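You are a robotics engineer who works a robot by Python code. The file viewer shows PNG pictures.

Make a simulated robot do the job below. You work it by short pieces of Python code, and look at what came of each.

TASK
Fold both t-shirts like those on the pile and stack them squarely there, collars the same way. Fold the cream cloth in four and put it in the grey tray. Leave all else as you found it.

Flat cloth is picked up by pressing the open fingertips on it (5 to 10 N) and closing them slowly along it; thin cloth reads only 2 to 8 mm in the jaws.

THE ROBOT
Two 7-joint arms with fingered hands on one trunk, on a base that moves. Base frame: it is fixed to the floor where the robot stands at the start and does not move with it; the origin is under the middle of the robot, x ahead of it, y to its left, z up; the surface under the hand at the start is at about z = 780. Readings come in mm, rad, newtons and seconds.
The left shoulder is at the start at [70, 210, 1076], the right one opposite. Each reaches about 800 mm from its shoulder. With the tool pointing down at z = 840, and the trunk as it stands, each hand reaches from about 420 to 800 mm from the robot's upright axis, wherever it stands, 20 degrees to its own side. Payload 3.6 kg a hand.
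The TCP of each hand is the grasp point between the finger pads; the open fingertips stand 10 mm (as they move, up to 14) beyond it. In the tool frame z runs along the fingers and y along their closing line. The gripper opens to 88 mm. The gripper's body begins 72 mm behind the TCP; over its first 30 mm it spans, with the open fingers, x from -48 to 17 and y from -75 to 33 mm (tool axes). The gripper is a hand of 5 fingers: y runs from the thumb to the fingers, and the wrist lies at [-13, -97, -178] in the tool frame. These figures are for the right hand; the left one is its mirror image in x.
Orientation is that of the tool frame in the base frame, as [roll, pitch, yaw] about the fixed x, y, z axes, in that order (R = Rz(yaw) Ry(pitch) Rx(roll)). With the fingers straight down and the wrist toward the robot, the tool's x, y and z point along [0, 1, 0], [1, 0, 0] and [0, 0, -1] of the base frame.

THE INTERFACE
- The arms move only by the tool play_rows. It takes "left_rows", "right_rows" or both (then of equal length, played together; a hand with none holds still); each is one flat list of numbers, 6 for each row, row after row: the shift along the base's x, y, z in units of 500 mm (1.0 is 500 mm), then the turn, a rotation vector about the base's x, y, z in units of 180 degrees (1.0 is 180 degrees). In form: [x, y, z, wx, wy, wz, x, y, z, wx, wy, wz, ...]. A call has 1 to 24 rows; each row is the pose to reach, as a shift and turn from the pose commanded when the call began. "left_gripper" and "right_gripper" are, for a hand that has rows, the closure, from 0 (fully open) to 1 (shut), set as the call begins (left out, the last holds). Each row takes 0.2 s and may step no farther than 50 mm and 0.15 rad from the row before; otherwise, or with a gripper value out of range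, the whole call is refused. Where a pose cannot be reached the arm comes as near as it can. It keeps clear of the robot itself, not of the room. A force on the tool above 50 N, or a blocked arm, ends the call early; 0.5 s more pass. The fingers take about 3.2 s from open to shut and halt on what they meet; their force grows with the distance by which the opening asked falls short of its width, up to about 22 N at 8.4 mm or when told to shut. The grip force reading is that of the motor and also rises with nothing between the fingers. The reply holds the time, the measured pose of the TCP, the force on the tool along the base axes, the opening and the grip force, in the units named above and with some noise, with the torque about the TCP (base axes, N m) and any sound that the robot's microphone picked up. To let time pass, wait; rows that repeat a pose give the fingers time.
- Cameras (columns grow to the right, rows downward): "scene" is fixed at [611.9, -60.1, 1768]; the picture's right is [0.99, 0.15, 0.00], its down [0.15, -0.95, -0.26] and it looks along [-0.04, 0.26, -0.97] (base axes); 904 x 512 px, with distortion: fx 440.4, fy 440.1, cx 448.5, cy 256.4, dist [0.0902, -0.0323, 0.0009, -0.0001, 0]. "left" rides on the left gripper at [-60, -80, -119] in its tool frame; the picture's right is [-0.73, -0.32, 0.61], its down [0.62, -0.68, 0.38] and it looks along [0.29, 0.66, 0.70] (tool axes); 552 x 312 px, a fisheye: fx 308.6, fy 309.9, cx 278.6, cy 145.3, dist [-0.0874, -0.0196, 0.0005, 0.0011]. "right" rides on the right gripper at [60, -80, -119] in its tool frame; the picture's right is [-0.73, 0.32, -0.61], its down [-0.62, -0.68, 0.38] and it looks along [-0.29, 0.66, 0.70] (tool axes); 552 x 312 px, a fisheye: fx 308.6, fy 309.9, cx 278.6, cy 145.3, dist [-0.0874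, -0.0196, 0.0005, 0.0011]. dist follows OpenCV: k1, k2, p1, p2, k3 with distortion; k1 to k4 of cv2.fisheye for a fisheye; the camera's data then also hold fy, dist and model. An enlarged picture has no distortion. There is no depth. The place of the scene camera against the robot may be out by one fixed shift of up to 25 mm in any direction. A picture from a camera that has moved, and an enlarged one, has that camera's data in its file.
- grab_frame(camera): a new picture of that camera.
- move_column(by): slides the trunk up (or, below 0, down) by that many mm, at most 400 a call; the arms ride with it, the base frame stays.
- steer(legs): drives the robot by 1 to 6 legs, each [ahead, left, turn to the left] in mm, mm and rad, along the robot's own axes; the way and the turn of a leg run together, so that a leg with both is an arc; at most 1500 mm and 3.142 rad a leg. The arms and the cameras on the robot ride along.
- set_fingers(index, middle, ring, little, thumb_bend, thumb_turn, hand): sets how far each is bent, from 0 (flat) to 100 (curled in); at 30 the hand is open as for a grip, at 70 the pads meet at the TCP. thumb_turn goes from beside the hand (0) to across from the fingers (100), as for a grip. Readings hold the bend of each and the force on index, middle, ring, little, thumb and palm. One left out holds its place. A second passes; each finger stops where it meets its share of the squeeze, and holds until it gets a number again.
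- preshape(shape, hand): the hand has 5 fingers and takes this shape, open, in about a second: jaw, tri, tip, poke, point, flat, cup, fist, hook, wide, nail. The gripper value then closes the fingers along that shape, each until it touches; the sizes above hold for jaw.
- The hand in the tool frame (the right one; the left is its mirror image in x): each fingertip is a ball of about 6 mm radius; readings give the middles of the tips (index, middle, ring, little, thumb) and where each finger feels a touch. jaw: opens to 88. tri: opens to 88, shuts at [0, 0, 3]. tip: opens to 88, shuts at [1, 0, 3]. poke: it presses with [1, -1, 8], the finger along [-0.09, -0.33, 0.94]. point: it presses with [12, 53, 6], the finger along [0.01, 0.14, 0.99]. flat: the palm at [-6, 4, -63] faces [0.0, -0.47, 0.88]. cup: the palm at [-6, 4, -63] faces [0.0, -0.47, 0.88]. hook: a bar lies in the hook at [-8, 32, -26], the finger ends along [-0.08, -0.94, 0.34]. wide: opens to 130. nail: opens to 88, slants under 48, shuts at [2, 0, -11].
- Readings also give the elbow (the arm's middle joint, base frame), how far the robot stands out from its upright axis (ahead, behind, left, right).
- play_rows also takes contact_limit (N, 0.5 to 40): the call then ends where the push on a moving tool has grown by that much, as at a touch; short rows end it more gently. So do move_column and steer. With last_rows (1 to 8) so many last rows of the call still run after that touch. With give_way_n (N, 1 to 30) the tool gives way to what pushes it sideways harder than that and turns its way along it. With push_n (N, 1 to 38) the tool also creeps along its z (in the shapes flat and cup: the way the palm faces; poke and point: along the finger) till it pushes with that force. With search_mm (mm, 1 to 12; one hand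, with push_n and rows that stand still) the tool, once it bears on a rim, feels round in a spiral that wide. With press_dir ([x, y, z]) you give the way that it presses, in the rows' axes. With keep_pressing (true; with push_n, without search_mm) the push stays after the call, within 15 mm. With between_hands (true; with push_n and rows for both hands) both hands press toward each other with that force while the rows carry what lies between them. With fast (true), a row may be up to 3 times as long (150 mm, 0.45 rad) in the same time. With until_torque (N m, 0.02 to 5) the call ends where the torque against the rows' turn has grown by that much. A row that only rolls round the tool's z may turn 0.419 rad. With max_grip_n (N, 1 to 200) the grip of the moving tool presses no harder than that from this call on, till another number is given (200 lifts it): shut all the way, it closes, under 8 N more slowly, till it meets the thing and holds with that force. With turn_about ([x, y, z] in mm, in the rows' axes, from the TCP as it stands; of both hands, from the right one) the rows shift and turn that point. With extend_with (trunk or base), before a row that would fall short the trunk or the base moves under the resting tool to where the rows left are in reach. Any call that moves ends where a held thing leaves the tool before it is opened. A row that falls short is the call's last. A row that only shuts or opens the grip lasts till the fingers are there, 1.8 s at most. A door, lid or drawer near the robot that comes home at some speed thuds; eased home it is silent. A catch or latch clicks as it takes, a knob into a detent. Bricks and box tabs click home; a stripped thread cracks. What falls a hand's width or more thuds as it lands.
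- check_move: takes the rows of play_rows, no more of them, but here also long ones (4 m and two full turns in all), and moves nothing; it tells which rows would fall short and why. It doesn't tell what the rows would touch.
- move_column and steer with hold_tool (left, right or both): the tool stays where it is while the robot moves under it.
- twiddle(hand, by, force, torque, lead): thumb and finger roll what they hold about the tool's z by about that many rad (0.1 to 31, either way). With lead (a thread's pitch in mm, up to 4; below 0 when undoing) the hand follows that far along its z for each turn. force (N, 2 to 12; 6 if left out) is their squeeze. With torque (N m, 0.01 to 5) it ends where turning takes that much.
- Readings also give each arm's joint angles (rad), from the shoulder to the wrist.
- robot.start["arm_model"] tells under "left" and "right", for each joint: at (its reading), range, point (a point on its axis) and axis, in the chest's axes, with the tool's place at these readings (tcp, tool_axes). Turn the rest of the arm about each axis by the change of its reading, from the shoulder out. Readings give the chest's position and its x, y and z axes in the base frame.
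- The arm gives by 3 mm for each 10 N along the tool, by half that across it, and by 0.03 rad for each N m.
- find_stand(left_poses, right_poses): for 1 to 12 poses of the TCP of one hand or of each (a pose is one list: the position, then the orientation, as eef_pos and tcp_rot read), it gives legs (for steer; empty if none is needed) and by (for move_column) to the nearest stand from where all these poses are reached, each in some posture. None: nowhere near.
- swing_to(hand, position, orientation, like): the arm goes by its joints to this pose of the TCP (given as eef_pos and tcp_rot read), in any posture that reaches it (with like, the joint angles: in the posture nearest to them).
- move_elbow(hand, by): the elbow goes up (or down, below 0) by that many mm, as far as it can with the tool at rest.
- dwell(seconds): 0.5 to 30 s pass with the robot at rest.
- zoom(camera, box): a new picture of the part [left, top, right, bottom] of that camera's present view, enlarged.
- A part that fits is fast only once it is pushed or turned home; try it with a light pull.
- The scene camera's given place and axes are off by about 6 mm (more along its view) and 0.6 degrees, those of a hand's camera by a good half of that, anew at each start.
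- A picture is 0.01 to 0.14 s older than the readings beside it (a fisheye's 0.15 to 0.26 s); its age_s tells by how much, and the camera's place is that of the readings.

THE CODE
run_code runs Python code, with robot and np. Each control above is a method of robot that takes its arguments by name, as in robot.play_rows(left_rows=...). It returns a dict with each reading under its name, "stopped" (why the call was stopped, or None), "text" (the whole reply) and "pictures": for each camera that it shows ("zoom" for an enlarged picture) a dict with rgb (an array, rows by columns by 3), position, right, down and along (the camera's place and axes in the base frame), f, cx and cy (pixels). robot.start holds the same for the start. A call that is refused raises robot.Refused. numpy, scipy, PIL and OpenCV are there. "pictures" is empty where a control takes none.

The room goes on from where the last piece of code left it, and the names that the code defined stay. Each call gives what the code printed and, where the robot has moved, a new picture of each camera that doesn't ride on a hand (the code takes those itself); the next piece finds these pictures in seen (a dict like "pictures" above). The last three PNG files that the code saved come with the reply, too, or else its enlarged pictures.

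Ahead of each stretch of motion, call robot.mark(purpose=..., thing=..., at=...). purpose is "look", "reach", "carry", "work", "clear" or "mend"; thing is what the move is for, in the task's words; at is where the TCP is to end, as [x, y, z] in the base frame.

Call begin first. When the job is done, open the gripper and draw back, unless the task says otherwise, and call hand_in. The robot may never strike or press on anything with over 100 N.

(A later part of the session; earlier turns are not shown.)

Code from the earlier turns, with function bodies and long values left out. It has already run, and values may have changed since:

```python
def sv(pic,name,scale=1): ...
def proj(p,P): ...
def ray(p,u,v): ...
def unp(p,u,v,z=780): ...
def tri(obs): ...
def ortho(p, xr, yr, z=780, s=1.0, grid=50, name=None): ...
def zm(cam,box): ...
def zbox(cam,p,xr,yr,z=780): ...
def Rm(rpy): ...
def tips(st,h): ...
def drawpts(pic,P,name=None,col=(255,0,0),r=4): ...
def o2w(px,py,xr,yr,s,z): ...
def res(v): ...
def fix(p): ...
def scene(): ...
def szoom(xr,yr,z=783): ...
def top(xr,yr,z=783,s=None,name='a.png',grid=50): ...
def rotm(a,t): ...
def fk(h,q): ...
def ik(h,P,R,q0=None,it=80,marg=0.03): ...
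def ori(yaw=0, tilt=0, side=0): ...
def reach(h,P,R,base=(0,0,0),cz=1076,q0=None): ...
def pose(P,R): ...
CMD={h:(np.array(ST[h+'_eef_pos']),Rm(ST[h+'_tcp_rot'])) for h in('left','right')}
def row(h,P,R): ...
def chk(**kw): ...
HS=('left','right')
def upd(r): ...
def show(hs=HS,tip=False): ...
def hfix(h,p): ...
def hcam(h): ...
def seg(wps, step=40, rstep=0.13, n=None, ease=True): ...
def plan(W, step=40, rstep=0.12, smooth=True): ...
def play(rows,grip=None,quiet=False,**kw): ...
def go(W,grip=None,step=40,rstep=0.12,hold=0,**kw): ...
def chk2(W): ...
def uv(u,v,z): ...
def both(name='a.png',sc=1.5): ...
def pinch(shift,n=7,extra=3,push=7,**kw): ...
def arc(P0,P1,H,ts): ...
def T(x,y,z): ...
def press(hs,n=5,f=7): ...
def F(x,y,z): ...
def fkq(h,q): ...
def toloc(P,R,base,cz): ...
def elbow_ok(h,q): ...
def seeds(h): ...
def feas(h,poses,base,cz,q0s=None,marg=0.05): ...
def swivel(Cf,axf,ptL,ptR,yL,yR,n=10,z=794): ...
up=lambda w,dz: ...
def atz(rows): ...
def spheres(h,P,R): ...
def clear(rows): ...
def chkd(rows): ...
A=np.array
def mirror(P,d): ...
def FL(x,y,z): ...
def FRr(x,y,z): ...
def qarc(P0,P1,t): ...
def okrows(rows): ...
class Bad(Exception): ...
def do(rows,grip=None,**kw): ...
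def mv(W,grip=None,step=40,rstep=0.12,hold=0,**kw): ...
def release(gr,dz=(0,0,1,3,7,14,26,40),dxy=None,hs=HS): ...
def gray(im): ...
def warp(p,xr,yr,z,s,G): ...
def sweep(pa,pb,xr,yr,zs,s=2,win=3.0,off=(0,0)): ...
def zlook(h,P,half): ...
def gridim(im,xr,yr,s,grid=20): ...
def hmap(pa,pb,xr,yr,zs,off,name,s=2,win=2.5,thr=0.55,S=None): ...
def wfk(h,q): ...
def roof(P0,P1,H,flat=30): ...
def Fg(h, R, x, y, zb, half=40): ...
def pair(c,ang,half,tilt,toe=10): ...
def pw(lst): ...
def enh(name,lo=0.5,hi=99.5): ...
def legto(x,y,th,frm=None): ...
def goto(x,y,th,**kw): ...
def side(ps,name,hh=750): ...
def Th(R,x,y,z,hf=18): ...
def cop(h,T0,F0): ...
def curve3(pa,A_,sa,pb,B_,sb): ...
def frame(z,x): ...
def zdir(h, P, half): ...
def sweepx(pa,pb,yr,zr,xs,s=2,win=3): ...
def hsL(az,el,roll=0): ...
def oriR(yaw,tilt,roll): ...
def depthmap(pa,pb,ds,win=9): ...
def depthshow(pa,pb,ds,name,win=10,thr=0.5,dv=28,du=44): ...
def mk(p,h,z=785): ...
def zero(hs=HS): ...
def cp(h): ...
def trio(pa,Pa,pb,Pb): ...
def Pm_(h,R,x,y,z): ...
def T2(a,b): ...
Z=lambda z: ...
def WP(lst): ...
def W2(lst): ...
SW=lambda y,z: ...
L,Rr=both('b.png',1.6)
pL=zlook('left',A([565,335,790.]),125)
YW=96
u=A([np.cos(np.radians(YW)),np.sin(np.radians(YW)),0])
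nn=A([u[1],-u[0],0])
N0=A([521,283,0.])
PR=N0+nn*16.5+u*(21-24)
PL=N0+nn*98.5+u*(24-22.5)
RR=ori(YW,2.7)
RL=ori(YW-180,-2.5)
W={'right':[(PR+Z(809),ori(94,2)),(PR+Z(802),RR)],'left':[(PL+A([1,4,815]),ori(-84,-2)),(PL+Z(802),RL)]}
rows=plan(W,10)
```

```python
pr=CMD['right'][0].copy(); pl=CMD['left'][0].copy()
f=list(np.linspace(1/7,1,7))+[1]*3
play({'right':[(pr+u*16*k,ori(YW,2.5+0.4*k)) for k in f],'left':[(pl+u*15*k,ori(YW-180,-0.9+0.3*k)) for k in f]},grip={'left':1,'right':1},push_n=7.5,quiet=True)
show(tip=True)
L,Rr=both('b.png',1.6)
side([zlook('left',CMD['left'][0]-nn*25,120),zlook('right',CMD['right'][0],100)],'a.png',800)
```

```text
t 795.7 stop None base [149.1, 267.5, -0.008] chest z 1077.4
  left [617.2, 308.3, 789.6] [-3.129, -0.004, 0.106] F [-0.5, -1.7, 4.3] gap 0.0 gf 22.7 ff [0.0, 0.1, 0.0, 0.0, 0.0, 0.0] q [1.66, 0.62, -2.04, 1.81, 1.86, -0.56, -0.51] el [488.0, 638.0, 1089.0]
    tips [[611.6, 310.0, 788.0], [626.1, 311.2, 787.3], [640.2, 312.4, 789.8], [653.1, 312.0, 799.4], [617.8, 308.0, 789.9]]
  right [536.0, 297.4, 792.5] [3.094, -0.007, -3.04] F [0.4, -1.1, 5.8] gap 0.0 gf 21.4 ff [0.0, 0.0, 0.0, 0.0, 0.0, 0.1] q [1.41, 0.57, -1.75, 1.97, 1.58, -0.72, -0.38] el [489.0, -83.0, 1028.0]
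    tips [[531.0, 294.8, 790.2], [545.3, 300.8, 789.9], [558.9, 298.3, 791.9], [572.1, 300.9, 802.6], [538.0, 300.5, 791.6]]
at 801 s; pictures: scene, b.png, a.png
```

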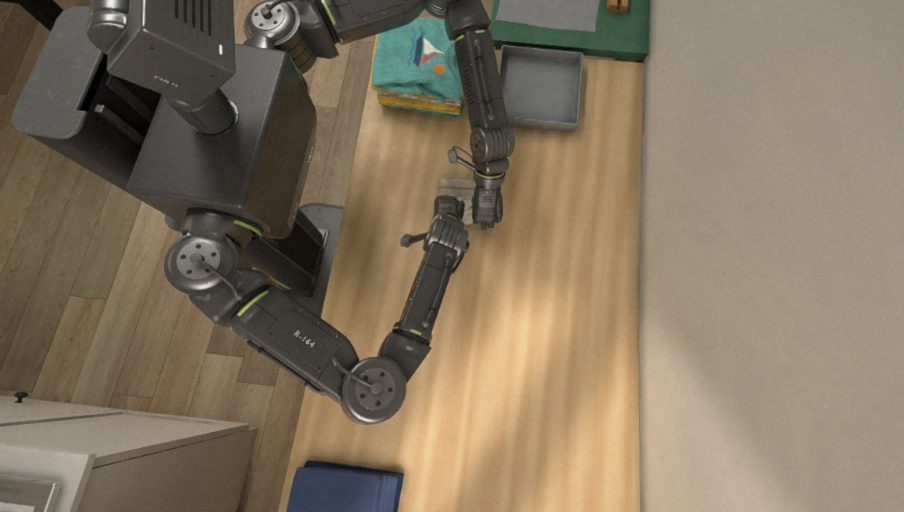

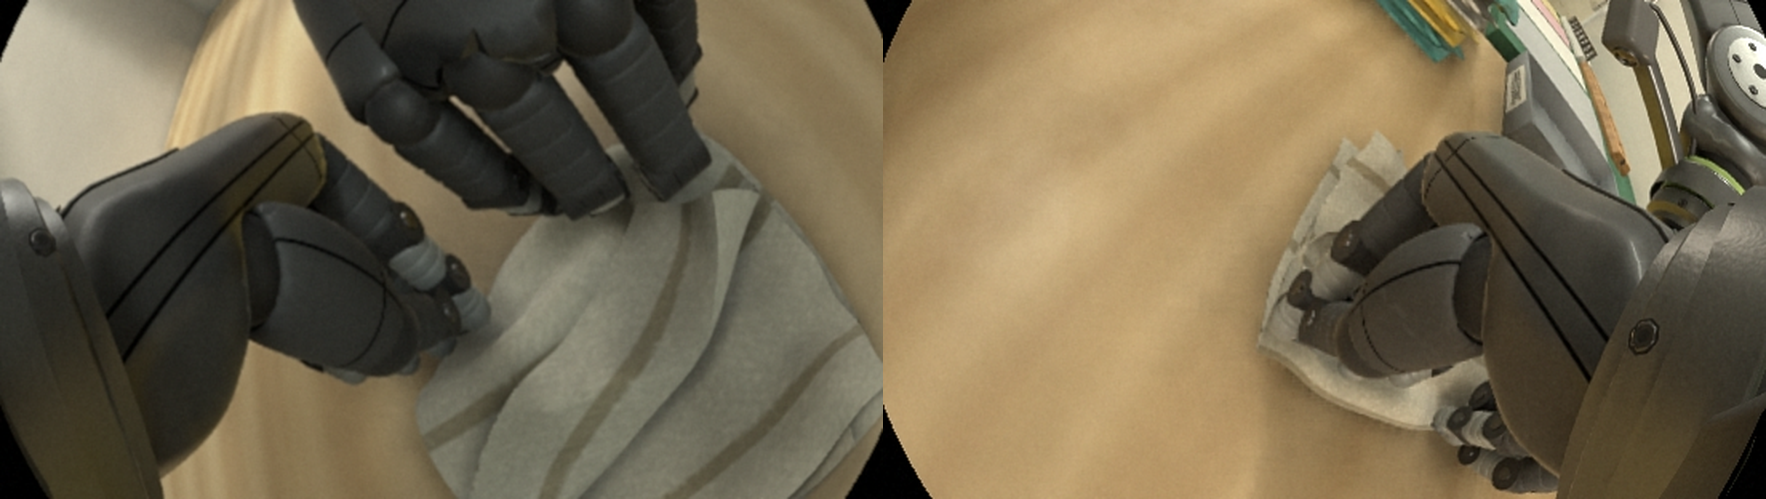

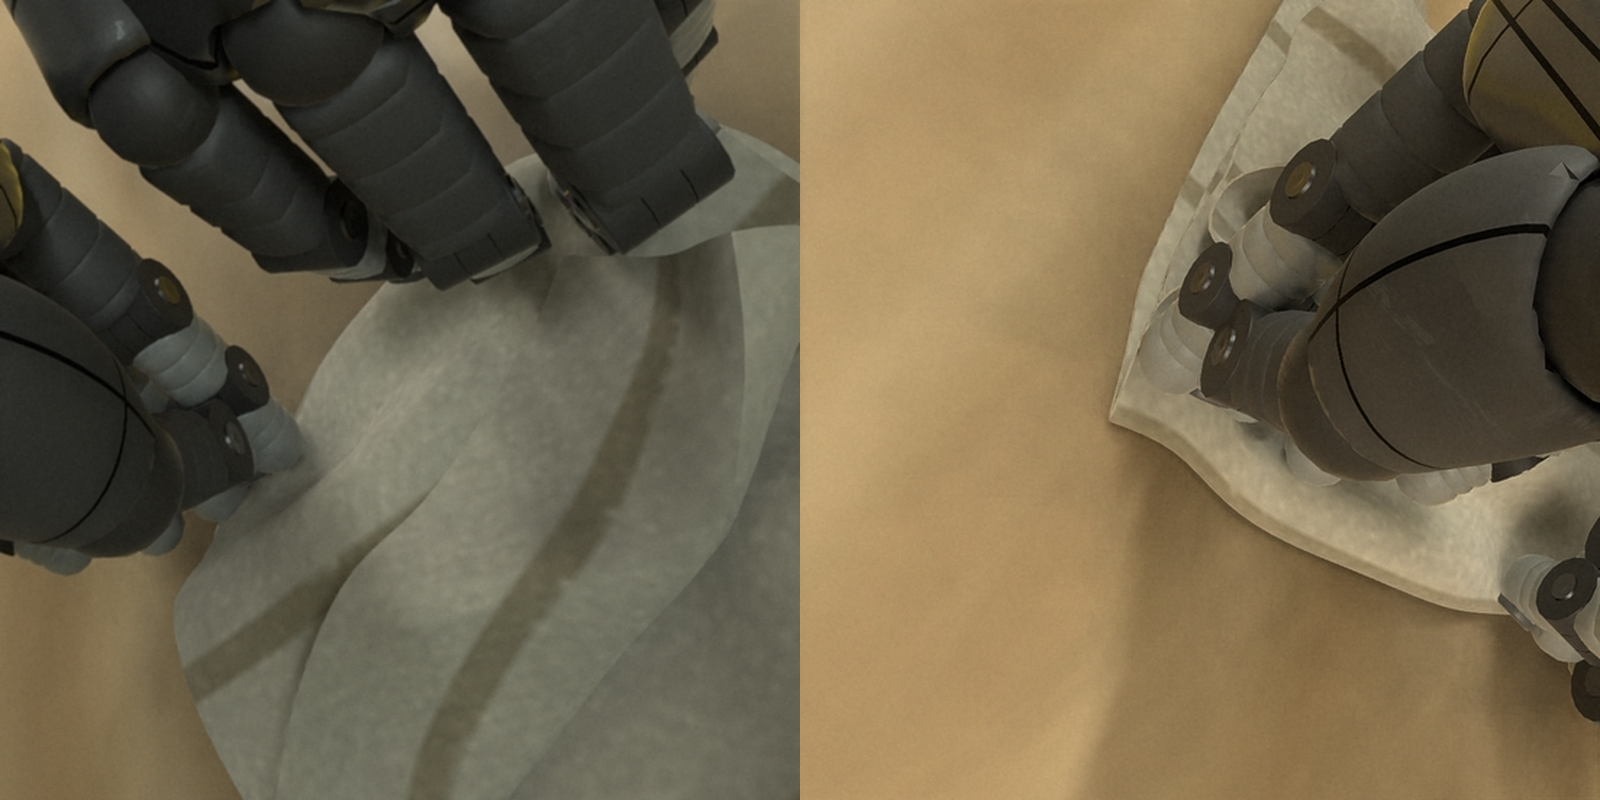

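```python
side([zlook('right',A([615,305,788.]),60),zlook('left',A([620,310,788.]),60)],'a.png',800)
top((500,680),(260,440),786,name='c.png',grid=10)
```

```text
ortho c.png (500, 680) (260, 440) s 5.556
at 806 s; pictures: a.png, c.png
```

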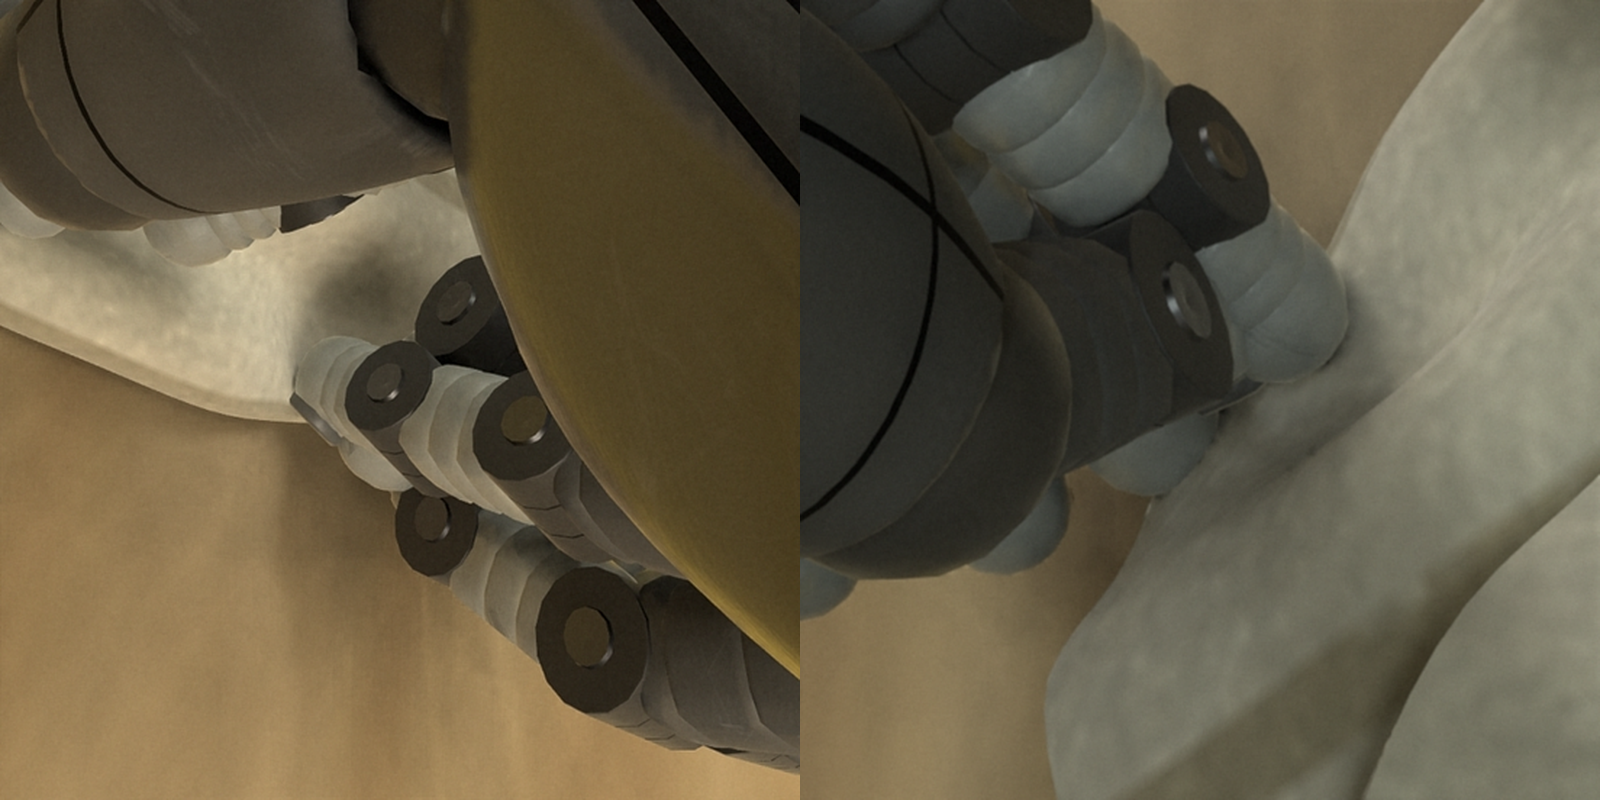

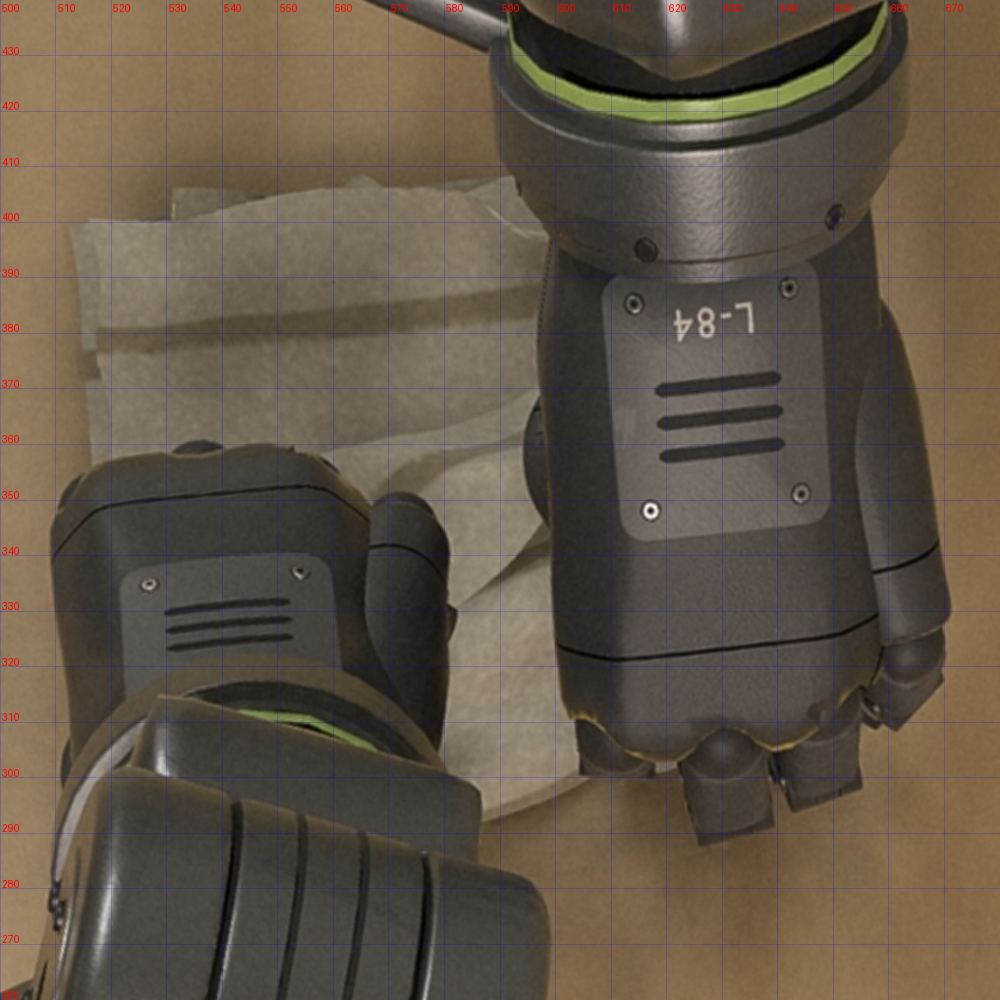

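```python
robot.mark(purpose='mend',thing='cream cloth',at=[617,308,808])
pr,Rr_=CMD['right']; pl,Rl_=CMD['left']
play({'right':[(A([pr[0],pr[1],z]),Rr_) for z in (796,802,809)],'left':[(A([pl[0],pl[1],z]),Rl_) for z in (795,801,808)]},quiet=True)
show(tip=True)
L,Rr=both('b.png',1.6)
side([zlook('left',CMD['left'][0]-nn*25-Z(10),120),zlook('right',CMD['right'][0]+nn*20-Z(10),120)],'a.png',800)
```

```text
t 808.2 stop None base [149.1, 267.5, -0.008] chest z 1077.4
  left [617.5, 310.0, 805.5] [-3.128, -0.002, 0.106] F [0.1, -0.4, -0.8] gap 0.0 gf 21.9 ff [0.0, 0.1, 0.1, 0.0, 0.0, 0.0] q [1.69, 0.64, -2.02, 1.83, 1.87, -0.59, -0.5] el [485.0, 642.0, 1097.0]
    tips [[612.1, 310.6, 803.7], [627.8, 313.3, 802.9], [640.5, 314.1, 805.7], [653.4, 313.7, 815.3], [618.4, 308.8, 805.4]]
  right [536.7, 297.9, 806.6] [3.096, -0.007, -3.04] F [0.4, -0.5, 0.6] gap 0.0 gf 11.0 ff [0.0, 0.0, 0.0, 0.1, 0.0, 0.0] q [1.43, 0.58, -1.73, 1.98, 1.6, -0.74, -0.36] el [489.0, -85.0, 1035.0]
    tips [[531.7, 295.3, 804.3], [545.3, 302.2, 803.6], [559.6, 298.8, 806.0], [571.9, 302.0, 816.3], [539.1, 300.2, 805.9]]
at 809 s; pictures: scene, b.png, a.png
```

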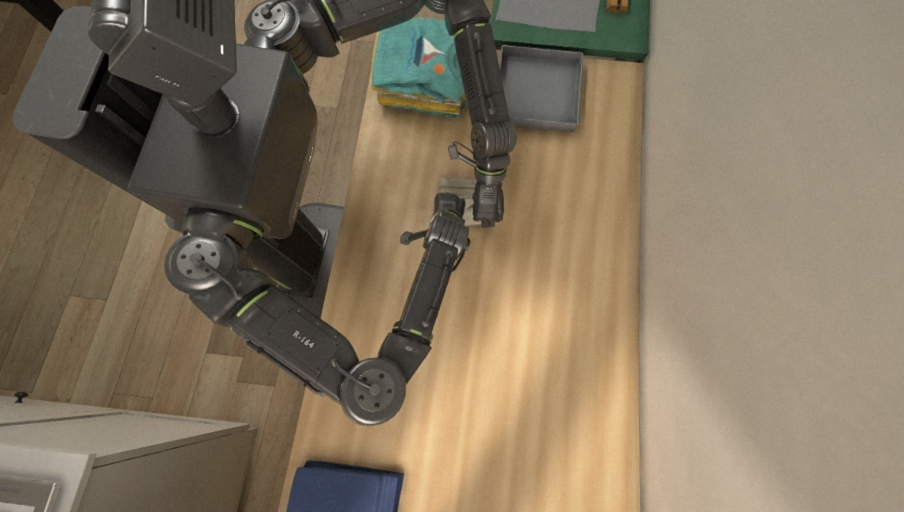

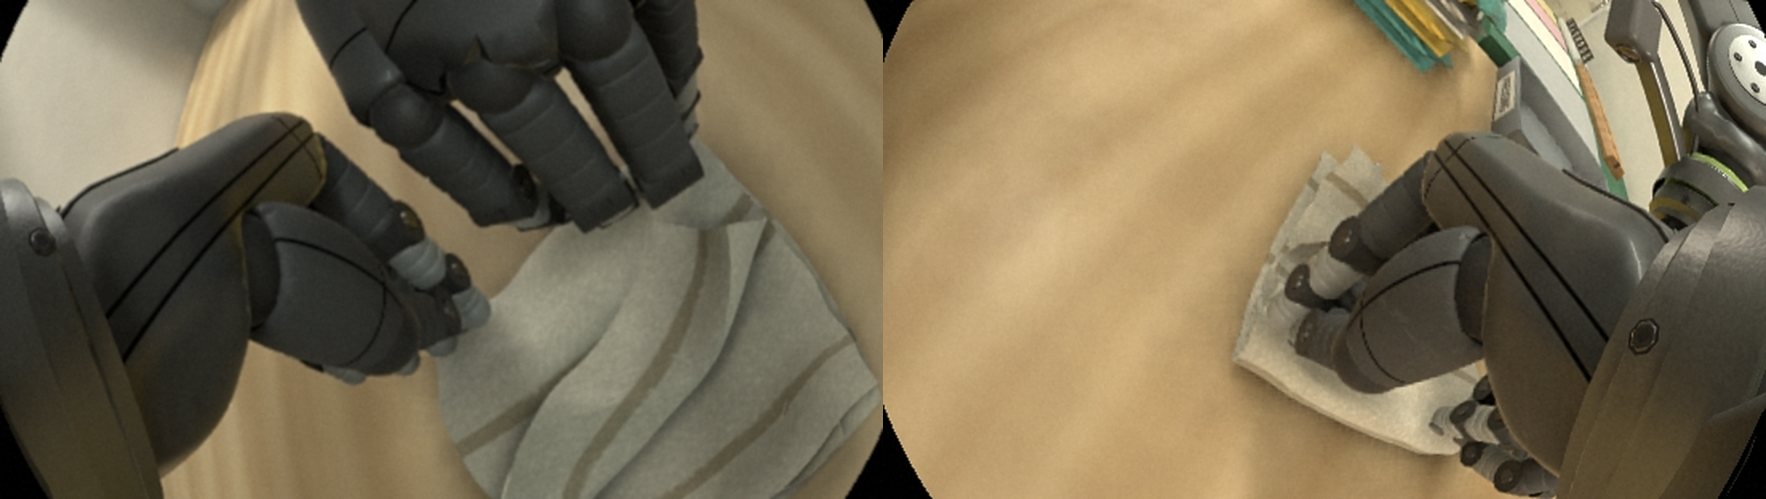

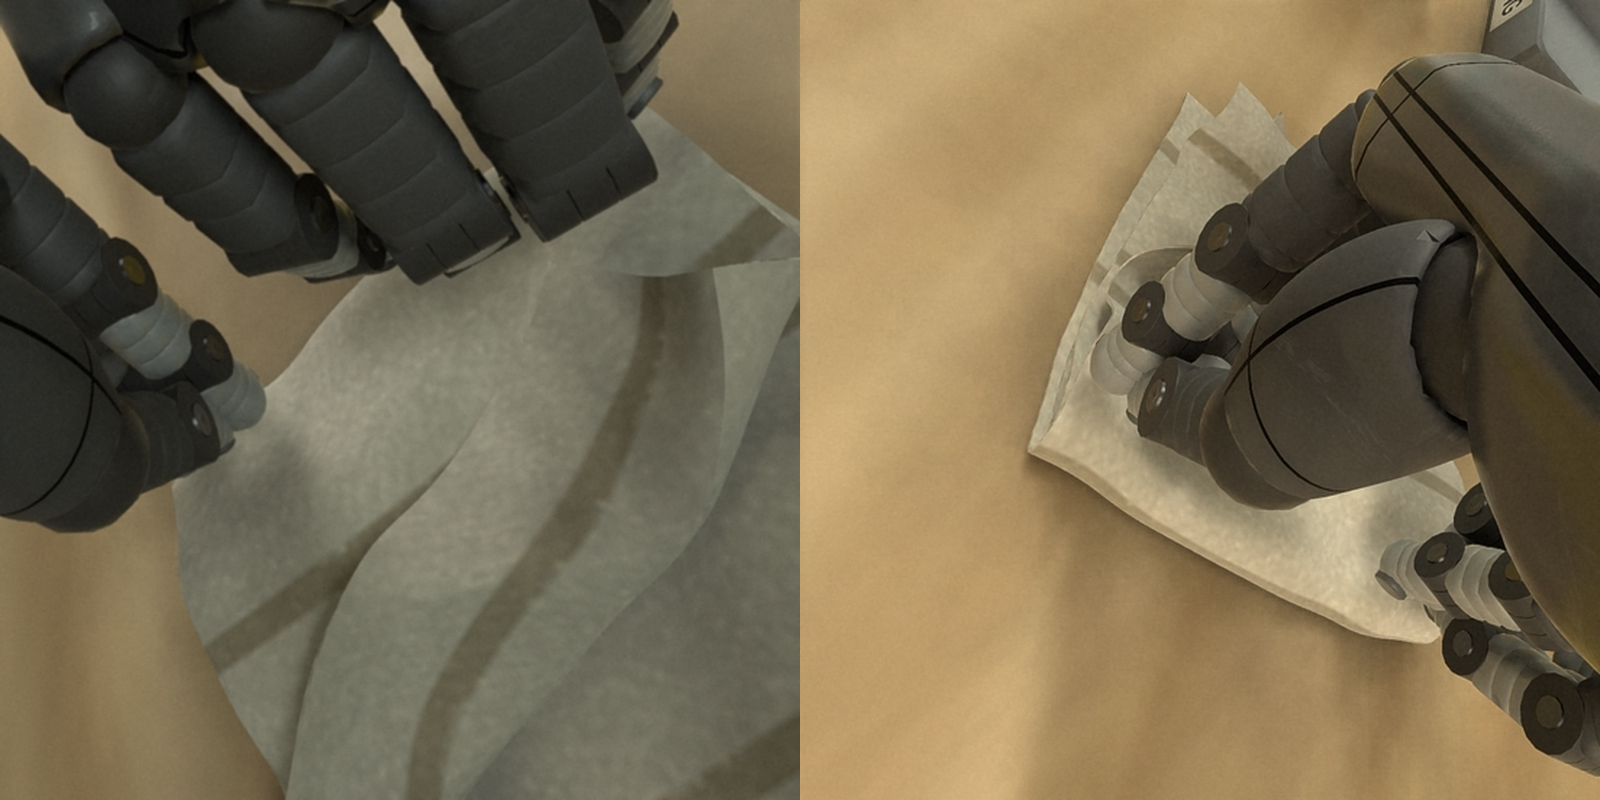

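```python
robot.mark(purpose='mend',thing='cream cloth',at=[626,322,818])
W={'right':[(A([541,286,814.]),ori(100,-2)),(A([549,276,812.]),ori(102,-6))],'left':[(A([624,316,816.]),ori(-84,0)),(A([630,322,820.]),ori(-84,0))]}
rows=plan(W,4); chkd(rows)
play(rows,grip={'left':0.59,'right':0.59},quiet=True)
show(tip=True)
L,Rr=both('b.png',1.6)
I1=ortho(L,(500,670),(260,430),786,4.5,10); I2=ortho(Rr,(500,670),(260,430),786,4.5,10)
side([{'rgb':A(I1)},{'rgb':A(I2)}],'a.png',765)
```

```text
every row is in reach
rows 7 clear (np.float64(5.8), 0)
t 811.2 stop None base [149.1, 267.5, -0.008] chest z 1077.4
  left [629.4, 322.0, 820.2] [3.136, 0.0, 0.106] F [0.0, -1.0, -0.7] gap 33.8 gf 0.1 ff [0.0, 0.0, 0.0, 0.1, 0.0, 0.0] q [1.68, 0.69, -1.96, 1.8, 1.94, -0.65, -0.58] el [478.0, 653.0, 1095.0]
    tips [[627.1, 297.8, 815.6], [641.3, 298.9, 815.8], [655.5, 300.0, 820.5], [668.4, 300.0, 830.7], [626.8, 346.6, 817.8]]
  right [548.7, 276.2, 811.9] [-3.04, 0.0, -2.932] F [-0.3, -1.4, 1.0] gap 35.2 gf 0.0 ff [0.0, 0.0, 0.0, 0.0, 0.0, 0.1] q [1.49, 0.54, -1.73, 1.93, 1.68, -0.91, -0.49] el [496.0, -75.0, 1052.0]
    tips [[538.0, 298.5, 804.3], [553.4, 301.4, 806.1], [566.4, 304.8, 809.0], [577.8, 309.8, 819.5], [555.3, 252.5, 811.2]]
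at 811 s; pictures: scene, b.png, a.png
```

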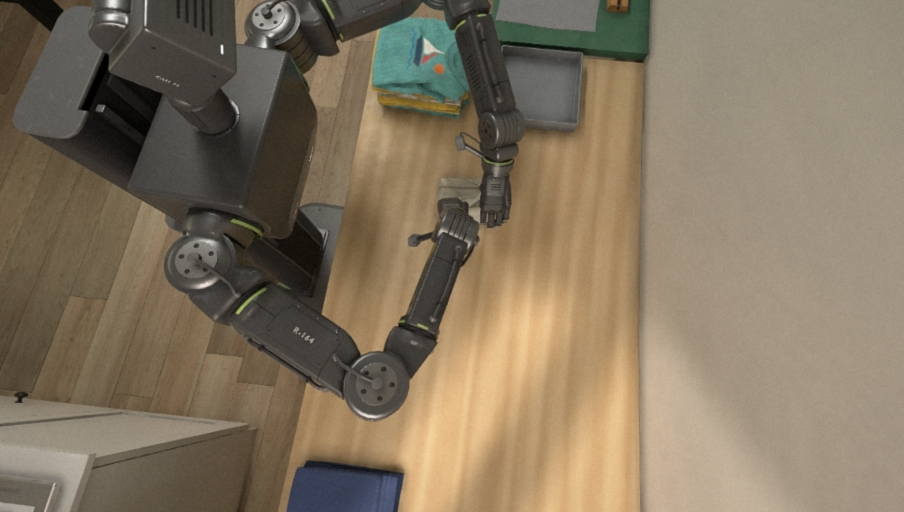

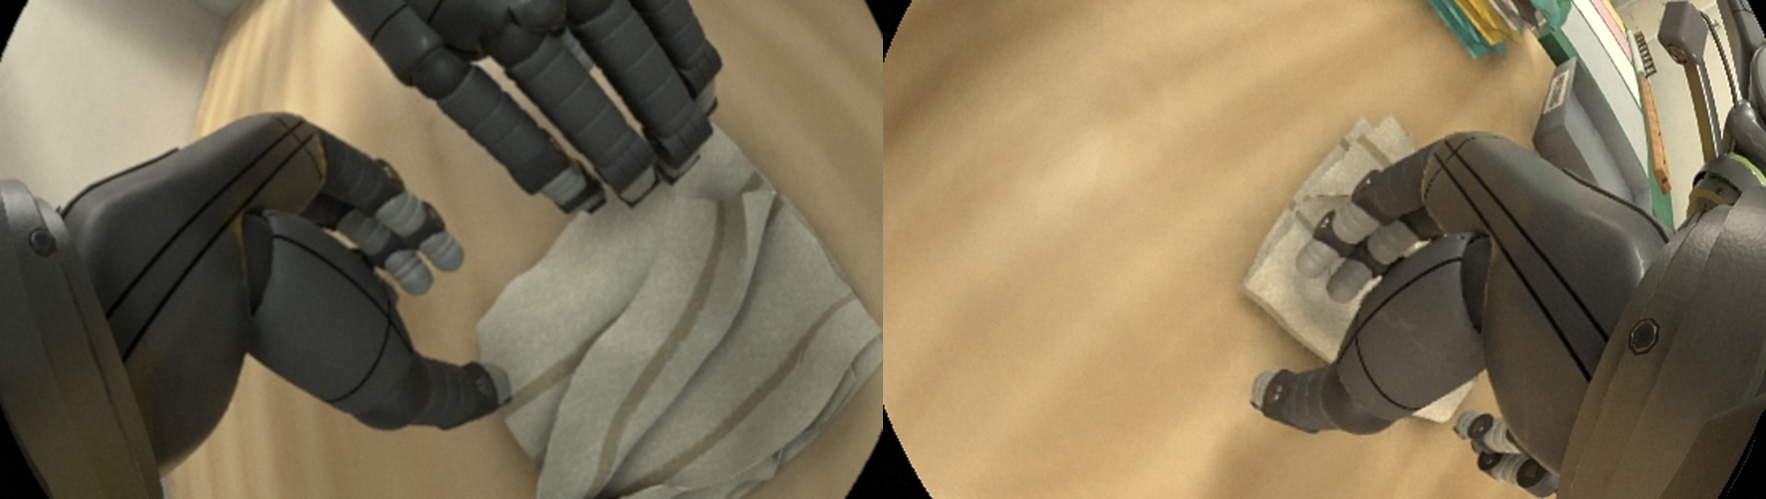

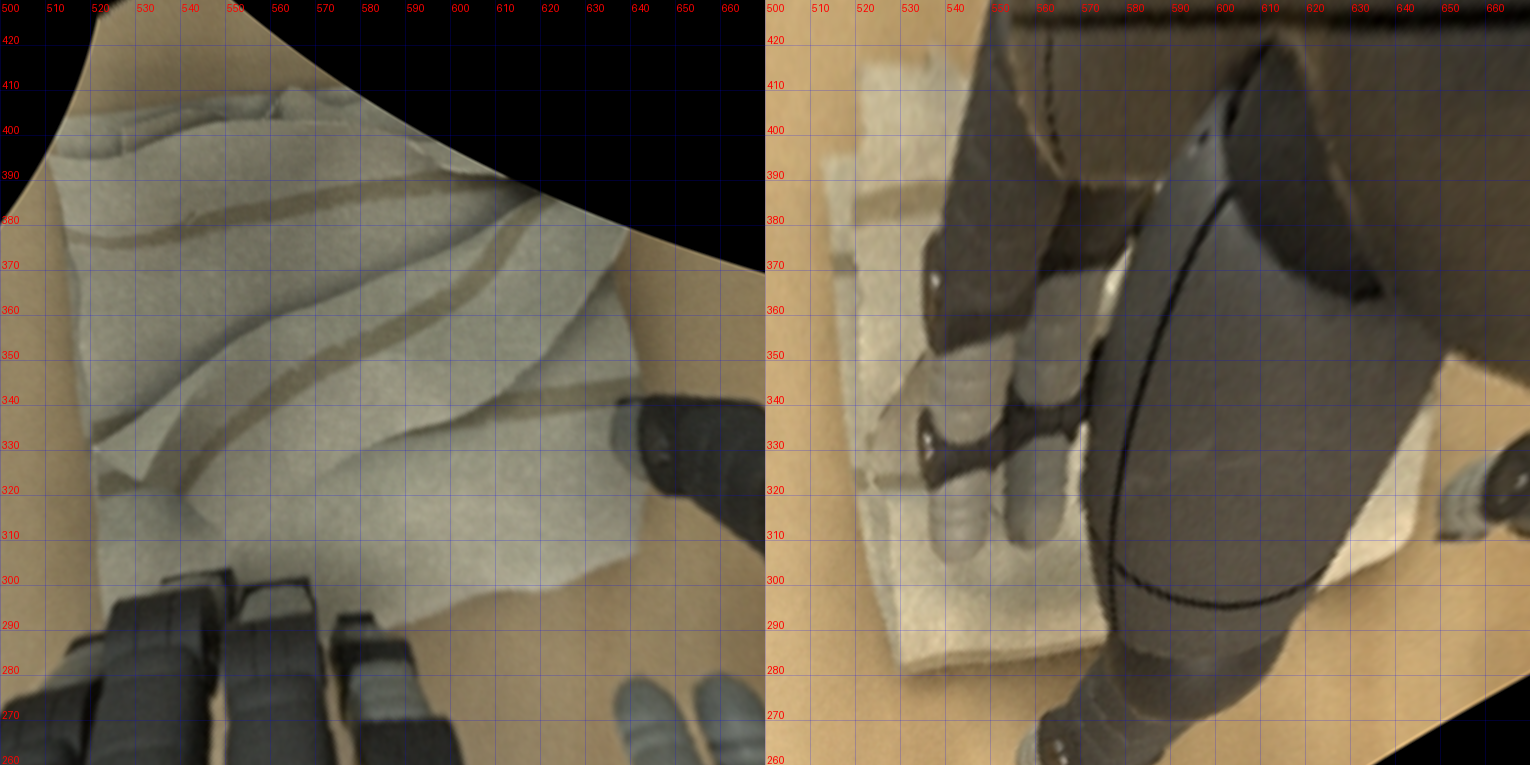

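```python
robot.mark(purpose='mend',thing='cream cloth',at=[535,385,798])
RL=ori(-84,3); RR=ori(102,-6)
pinL=Th(RL,630,326,792.5,23)
SR=lambda x,y,z:Fg('right',RR,x,y,z,23.5)
W={'left':[(pinL[0]+Z(12),RL),pinL],'right':[SR(548,297,796),SR(549,294,792)]}
rows=plan(W,7); chkd(rows); play(rows,quiet=True)
press(['left'],4,4)
sw=plan({'right':[SR(548.5,297,787),SR(547,310,786),SR(541,340,785.6),SR(536,365,785.6)]},7); chkd(sw)
play(sw,quiet=True)
show(tip=True)
L,Rr=both('b.png',1.6)
side([zlook('left',A([565,355,790.]),125),zlook('right',A([535,365,790.]),100)],'a.png',800)
```

```text
every row is in reach
rows 5 clear (np.float64(9.1), 1)
every row is in reach
rows 11 clear (np.float64(-8.9), 10)
t 817.0 stop None base [149.1, 267.5, -0.008] chest z 1077.9
  left [633.0, 303.5, 792.6] [3.096, 0.002, 0.106] F [0.9, -1.2, 4.5] gap 33.1 gf 0.2 ff [0.1, 0.0, 0.0, 0.1, 0.0, 0.0] q [1.61, 0.63, -1.97, 1.74, 1.95, -0.57, -0.62] el [488.0, 639.0, 1077.0]
    tips [[630.8, 279.1, 789.0], [644.9, 280.3, 789.2], [659.1, 281.6, 793.9], [671.9, 281.9, 804.1], [630.5, 327.3, 788.6]]
  right [538.2, 341.7, 797.1] [-3.03, -0.002, -2.932] F [-0.3, -0.1, 0.9] gap 35.2 gf 0.0 ff [0.0, 0.0, 0.0, 0.0, 0.0, 0.0] q [1.47, 0.33, -1.75, 1.83, 1.6, -0.88, -0.35] el [517.0, -14.0, 1043.0]
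    tips [[528.3, 363.8, 792.1], [542.9, 366.8, 791.0], [555.9, 370.2, 793.9], [567.3, 375.4, 804.4], [544.8, 318.0, 796.6]]
at 817 s; pictures: scene, b.png, a.png
```

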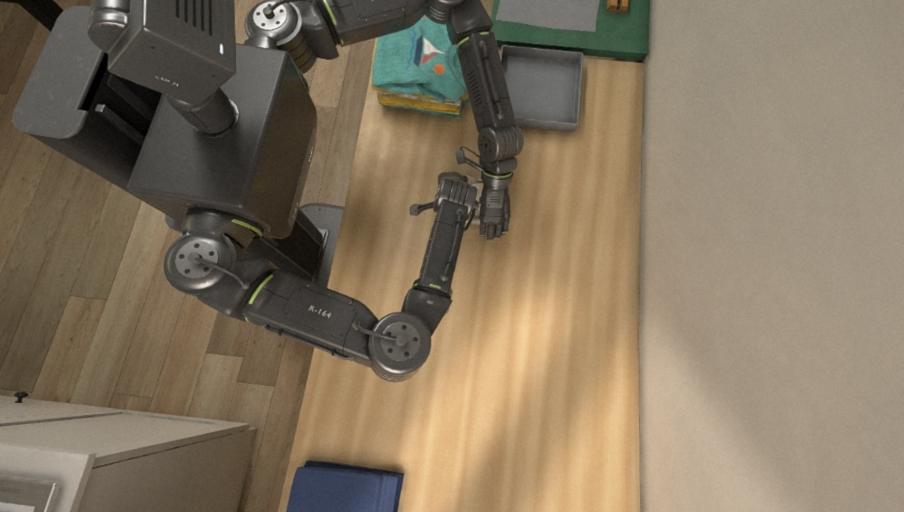

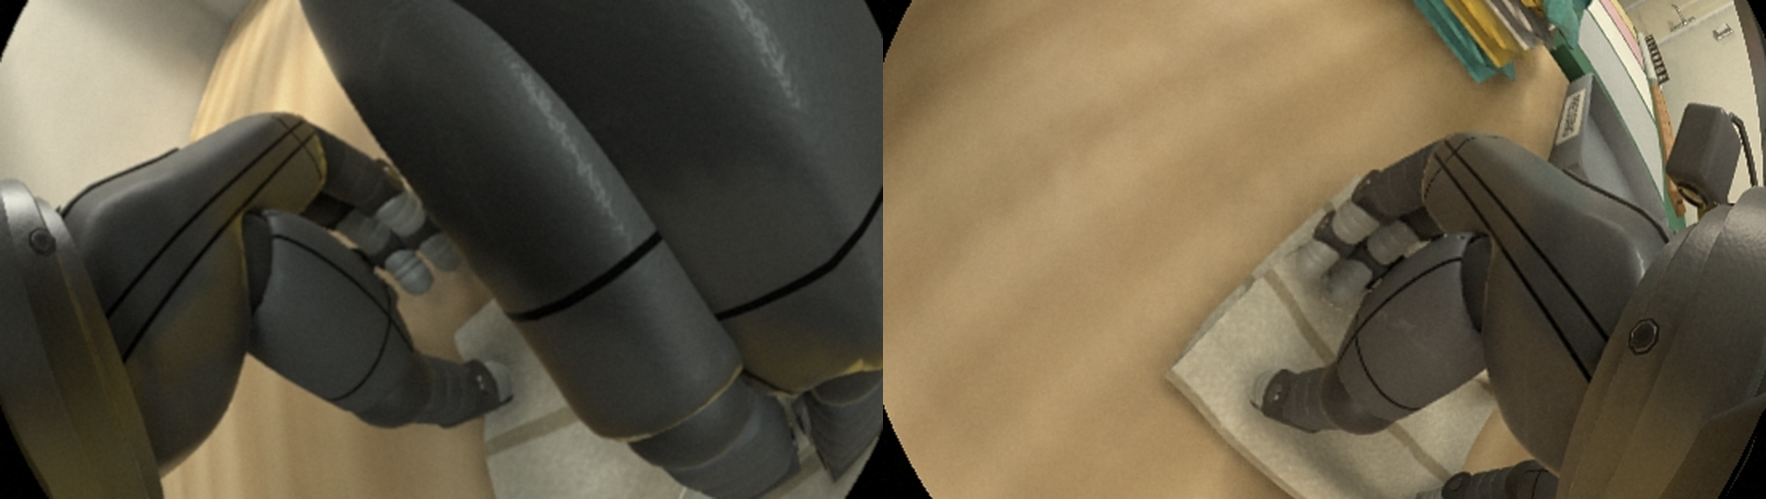

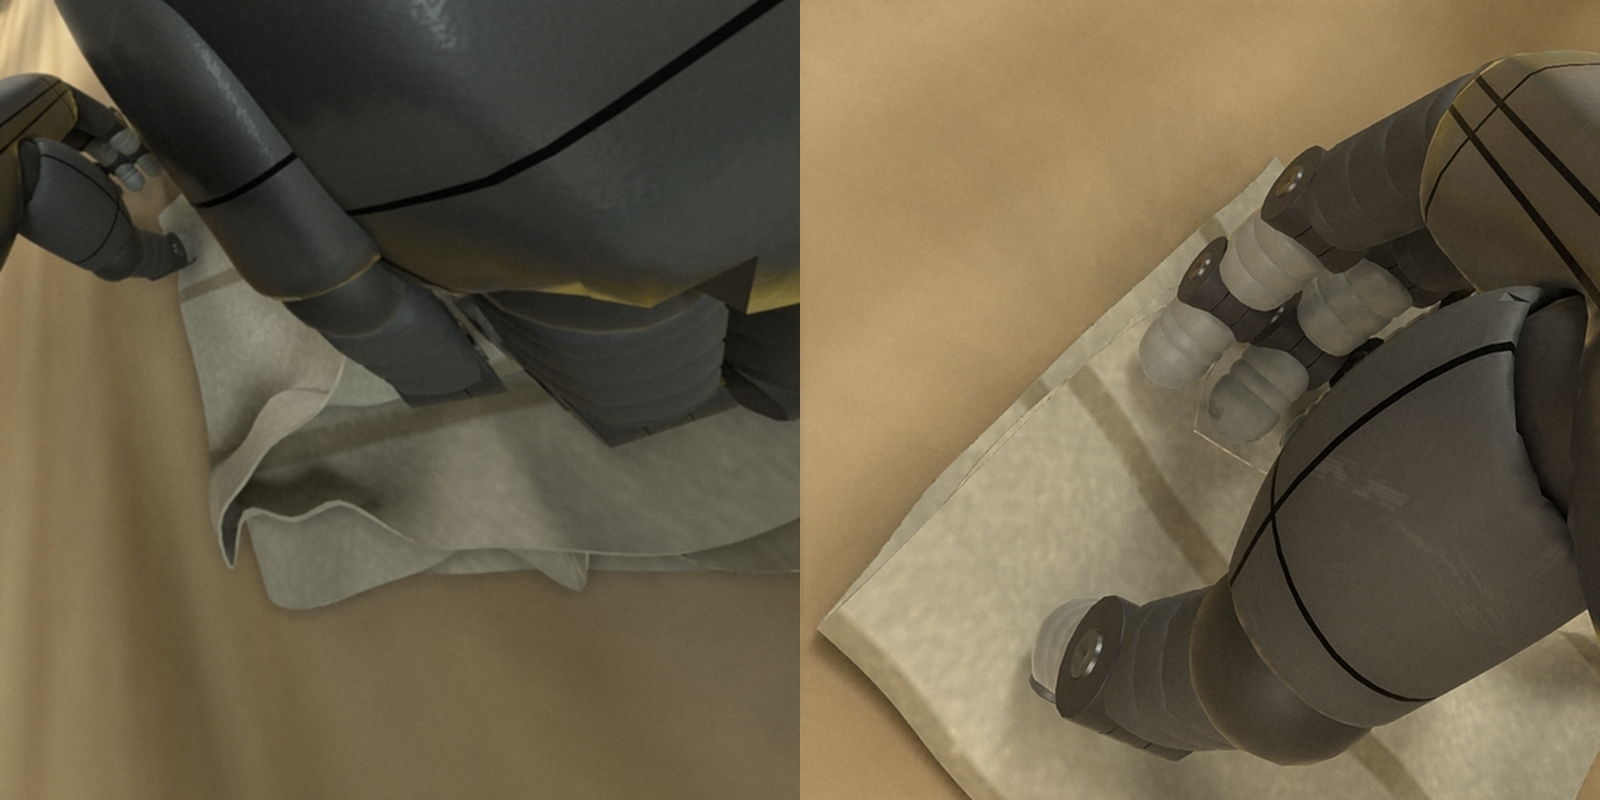

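```python
robot.mark(purpose='reach',thing='cream cloth',at=[618,328,822])
pl=CMD['left'][0].copy(); pr=CMD['right'][0].copy()
W={'left':[(pl+A([0,1,14]),RL),(pl+A([-1,22,36]),ori(-83,1)),(A([628,332,836.]),ori(-82,0)),(A([622,330,826.]),ori(-81,0))],
   'right':[(pr+A([-1,1,0.5]),RR),(pr+A([-6,8,6]),RR),(pr+A([-5,-3,24]),ori(101,-4)),(A([538,311,820.]),ori(99,0))]}
rows=plan(W,10); chkd(rows); print([clear({h:v[i:i+1] for h,v in rows.items()})[0] for i in range(len(rows['left']))])
play(rows,quiet=True)
show(tip=True)
L,Rr=both('b.png',1.6)
I1=ortho(L,(500,670),(260,430),786,4.5,10); I2=ortho(Rr,(500,670),(260,430),786,4.5,10)
side([{'rgb':A(I1)},{'rgb':A(I2)}],'a.png',765)
side([zlook('left',A([565,355,790.]),125),zlook('right',A([560,320,790.]),150)],'c.png',800)
```

```text
every row is in reach
rows 10 clear (np.float64(-3.6), 0)
[np.float64(-3.6), np.float64(1.7), np.float64(5.0), np.float64(7.4), np.float64(8.0), np.float64(5.7), np.float64(4.2), np.float64(4.2), np.float64(5.1), np.float64(7.5)]
t 819.7 stop None base [149.1, 267.5, -0.008] chest z 1078.4
  left [621.3, 329.3, 824.9] [3.138, 0.0, 0.154] F [0.1, -0.6, -0.5] gap 34.3 gf 0.1 ff [0.1, 0.1, 0.0, 0.0, 0.0, 0.0] q [1.73, 0.72, -2.01, 1.87, 1.9, -0.61, -0.49] el [472.0, 661.0, 1105.1]
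    tips [[620.2, 305.0, 820.3], [634.3, 306.8, 820.5], [648.4, 308.6, 825.2], [661.3, 309.1, 835.4], [618.6, 353.2, 821.6]]
  right [538.0, 311.3, 819.8] [3.14, 0.003, -2.985] F [0.2, 0.0, 0.8] gap 35.2 gf 0.1 ff [0.0, 0.0, 0.1, 0.0, 0.0, 0.0] q [1.47, 0.51, -1.71, 1.95, 1.63, -0.81, -0.38] el [500.0, -65.0, 1045.0]
    tips [[529.2, 334.3, 817.5], [543.9, 336.6, 816.5], [557.2, 339.0, 819.5], [569.0, 342.4, 830.2], [543.3, 287.5, 816.6]]
at 820 s; pictures: scene, b.png, a.png, c.png
```

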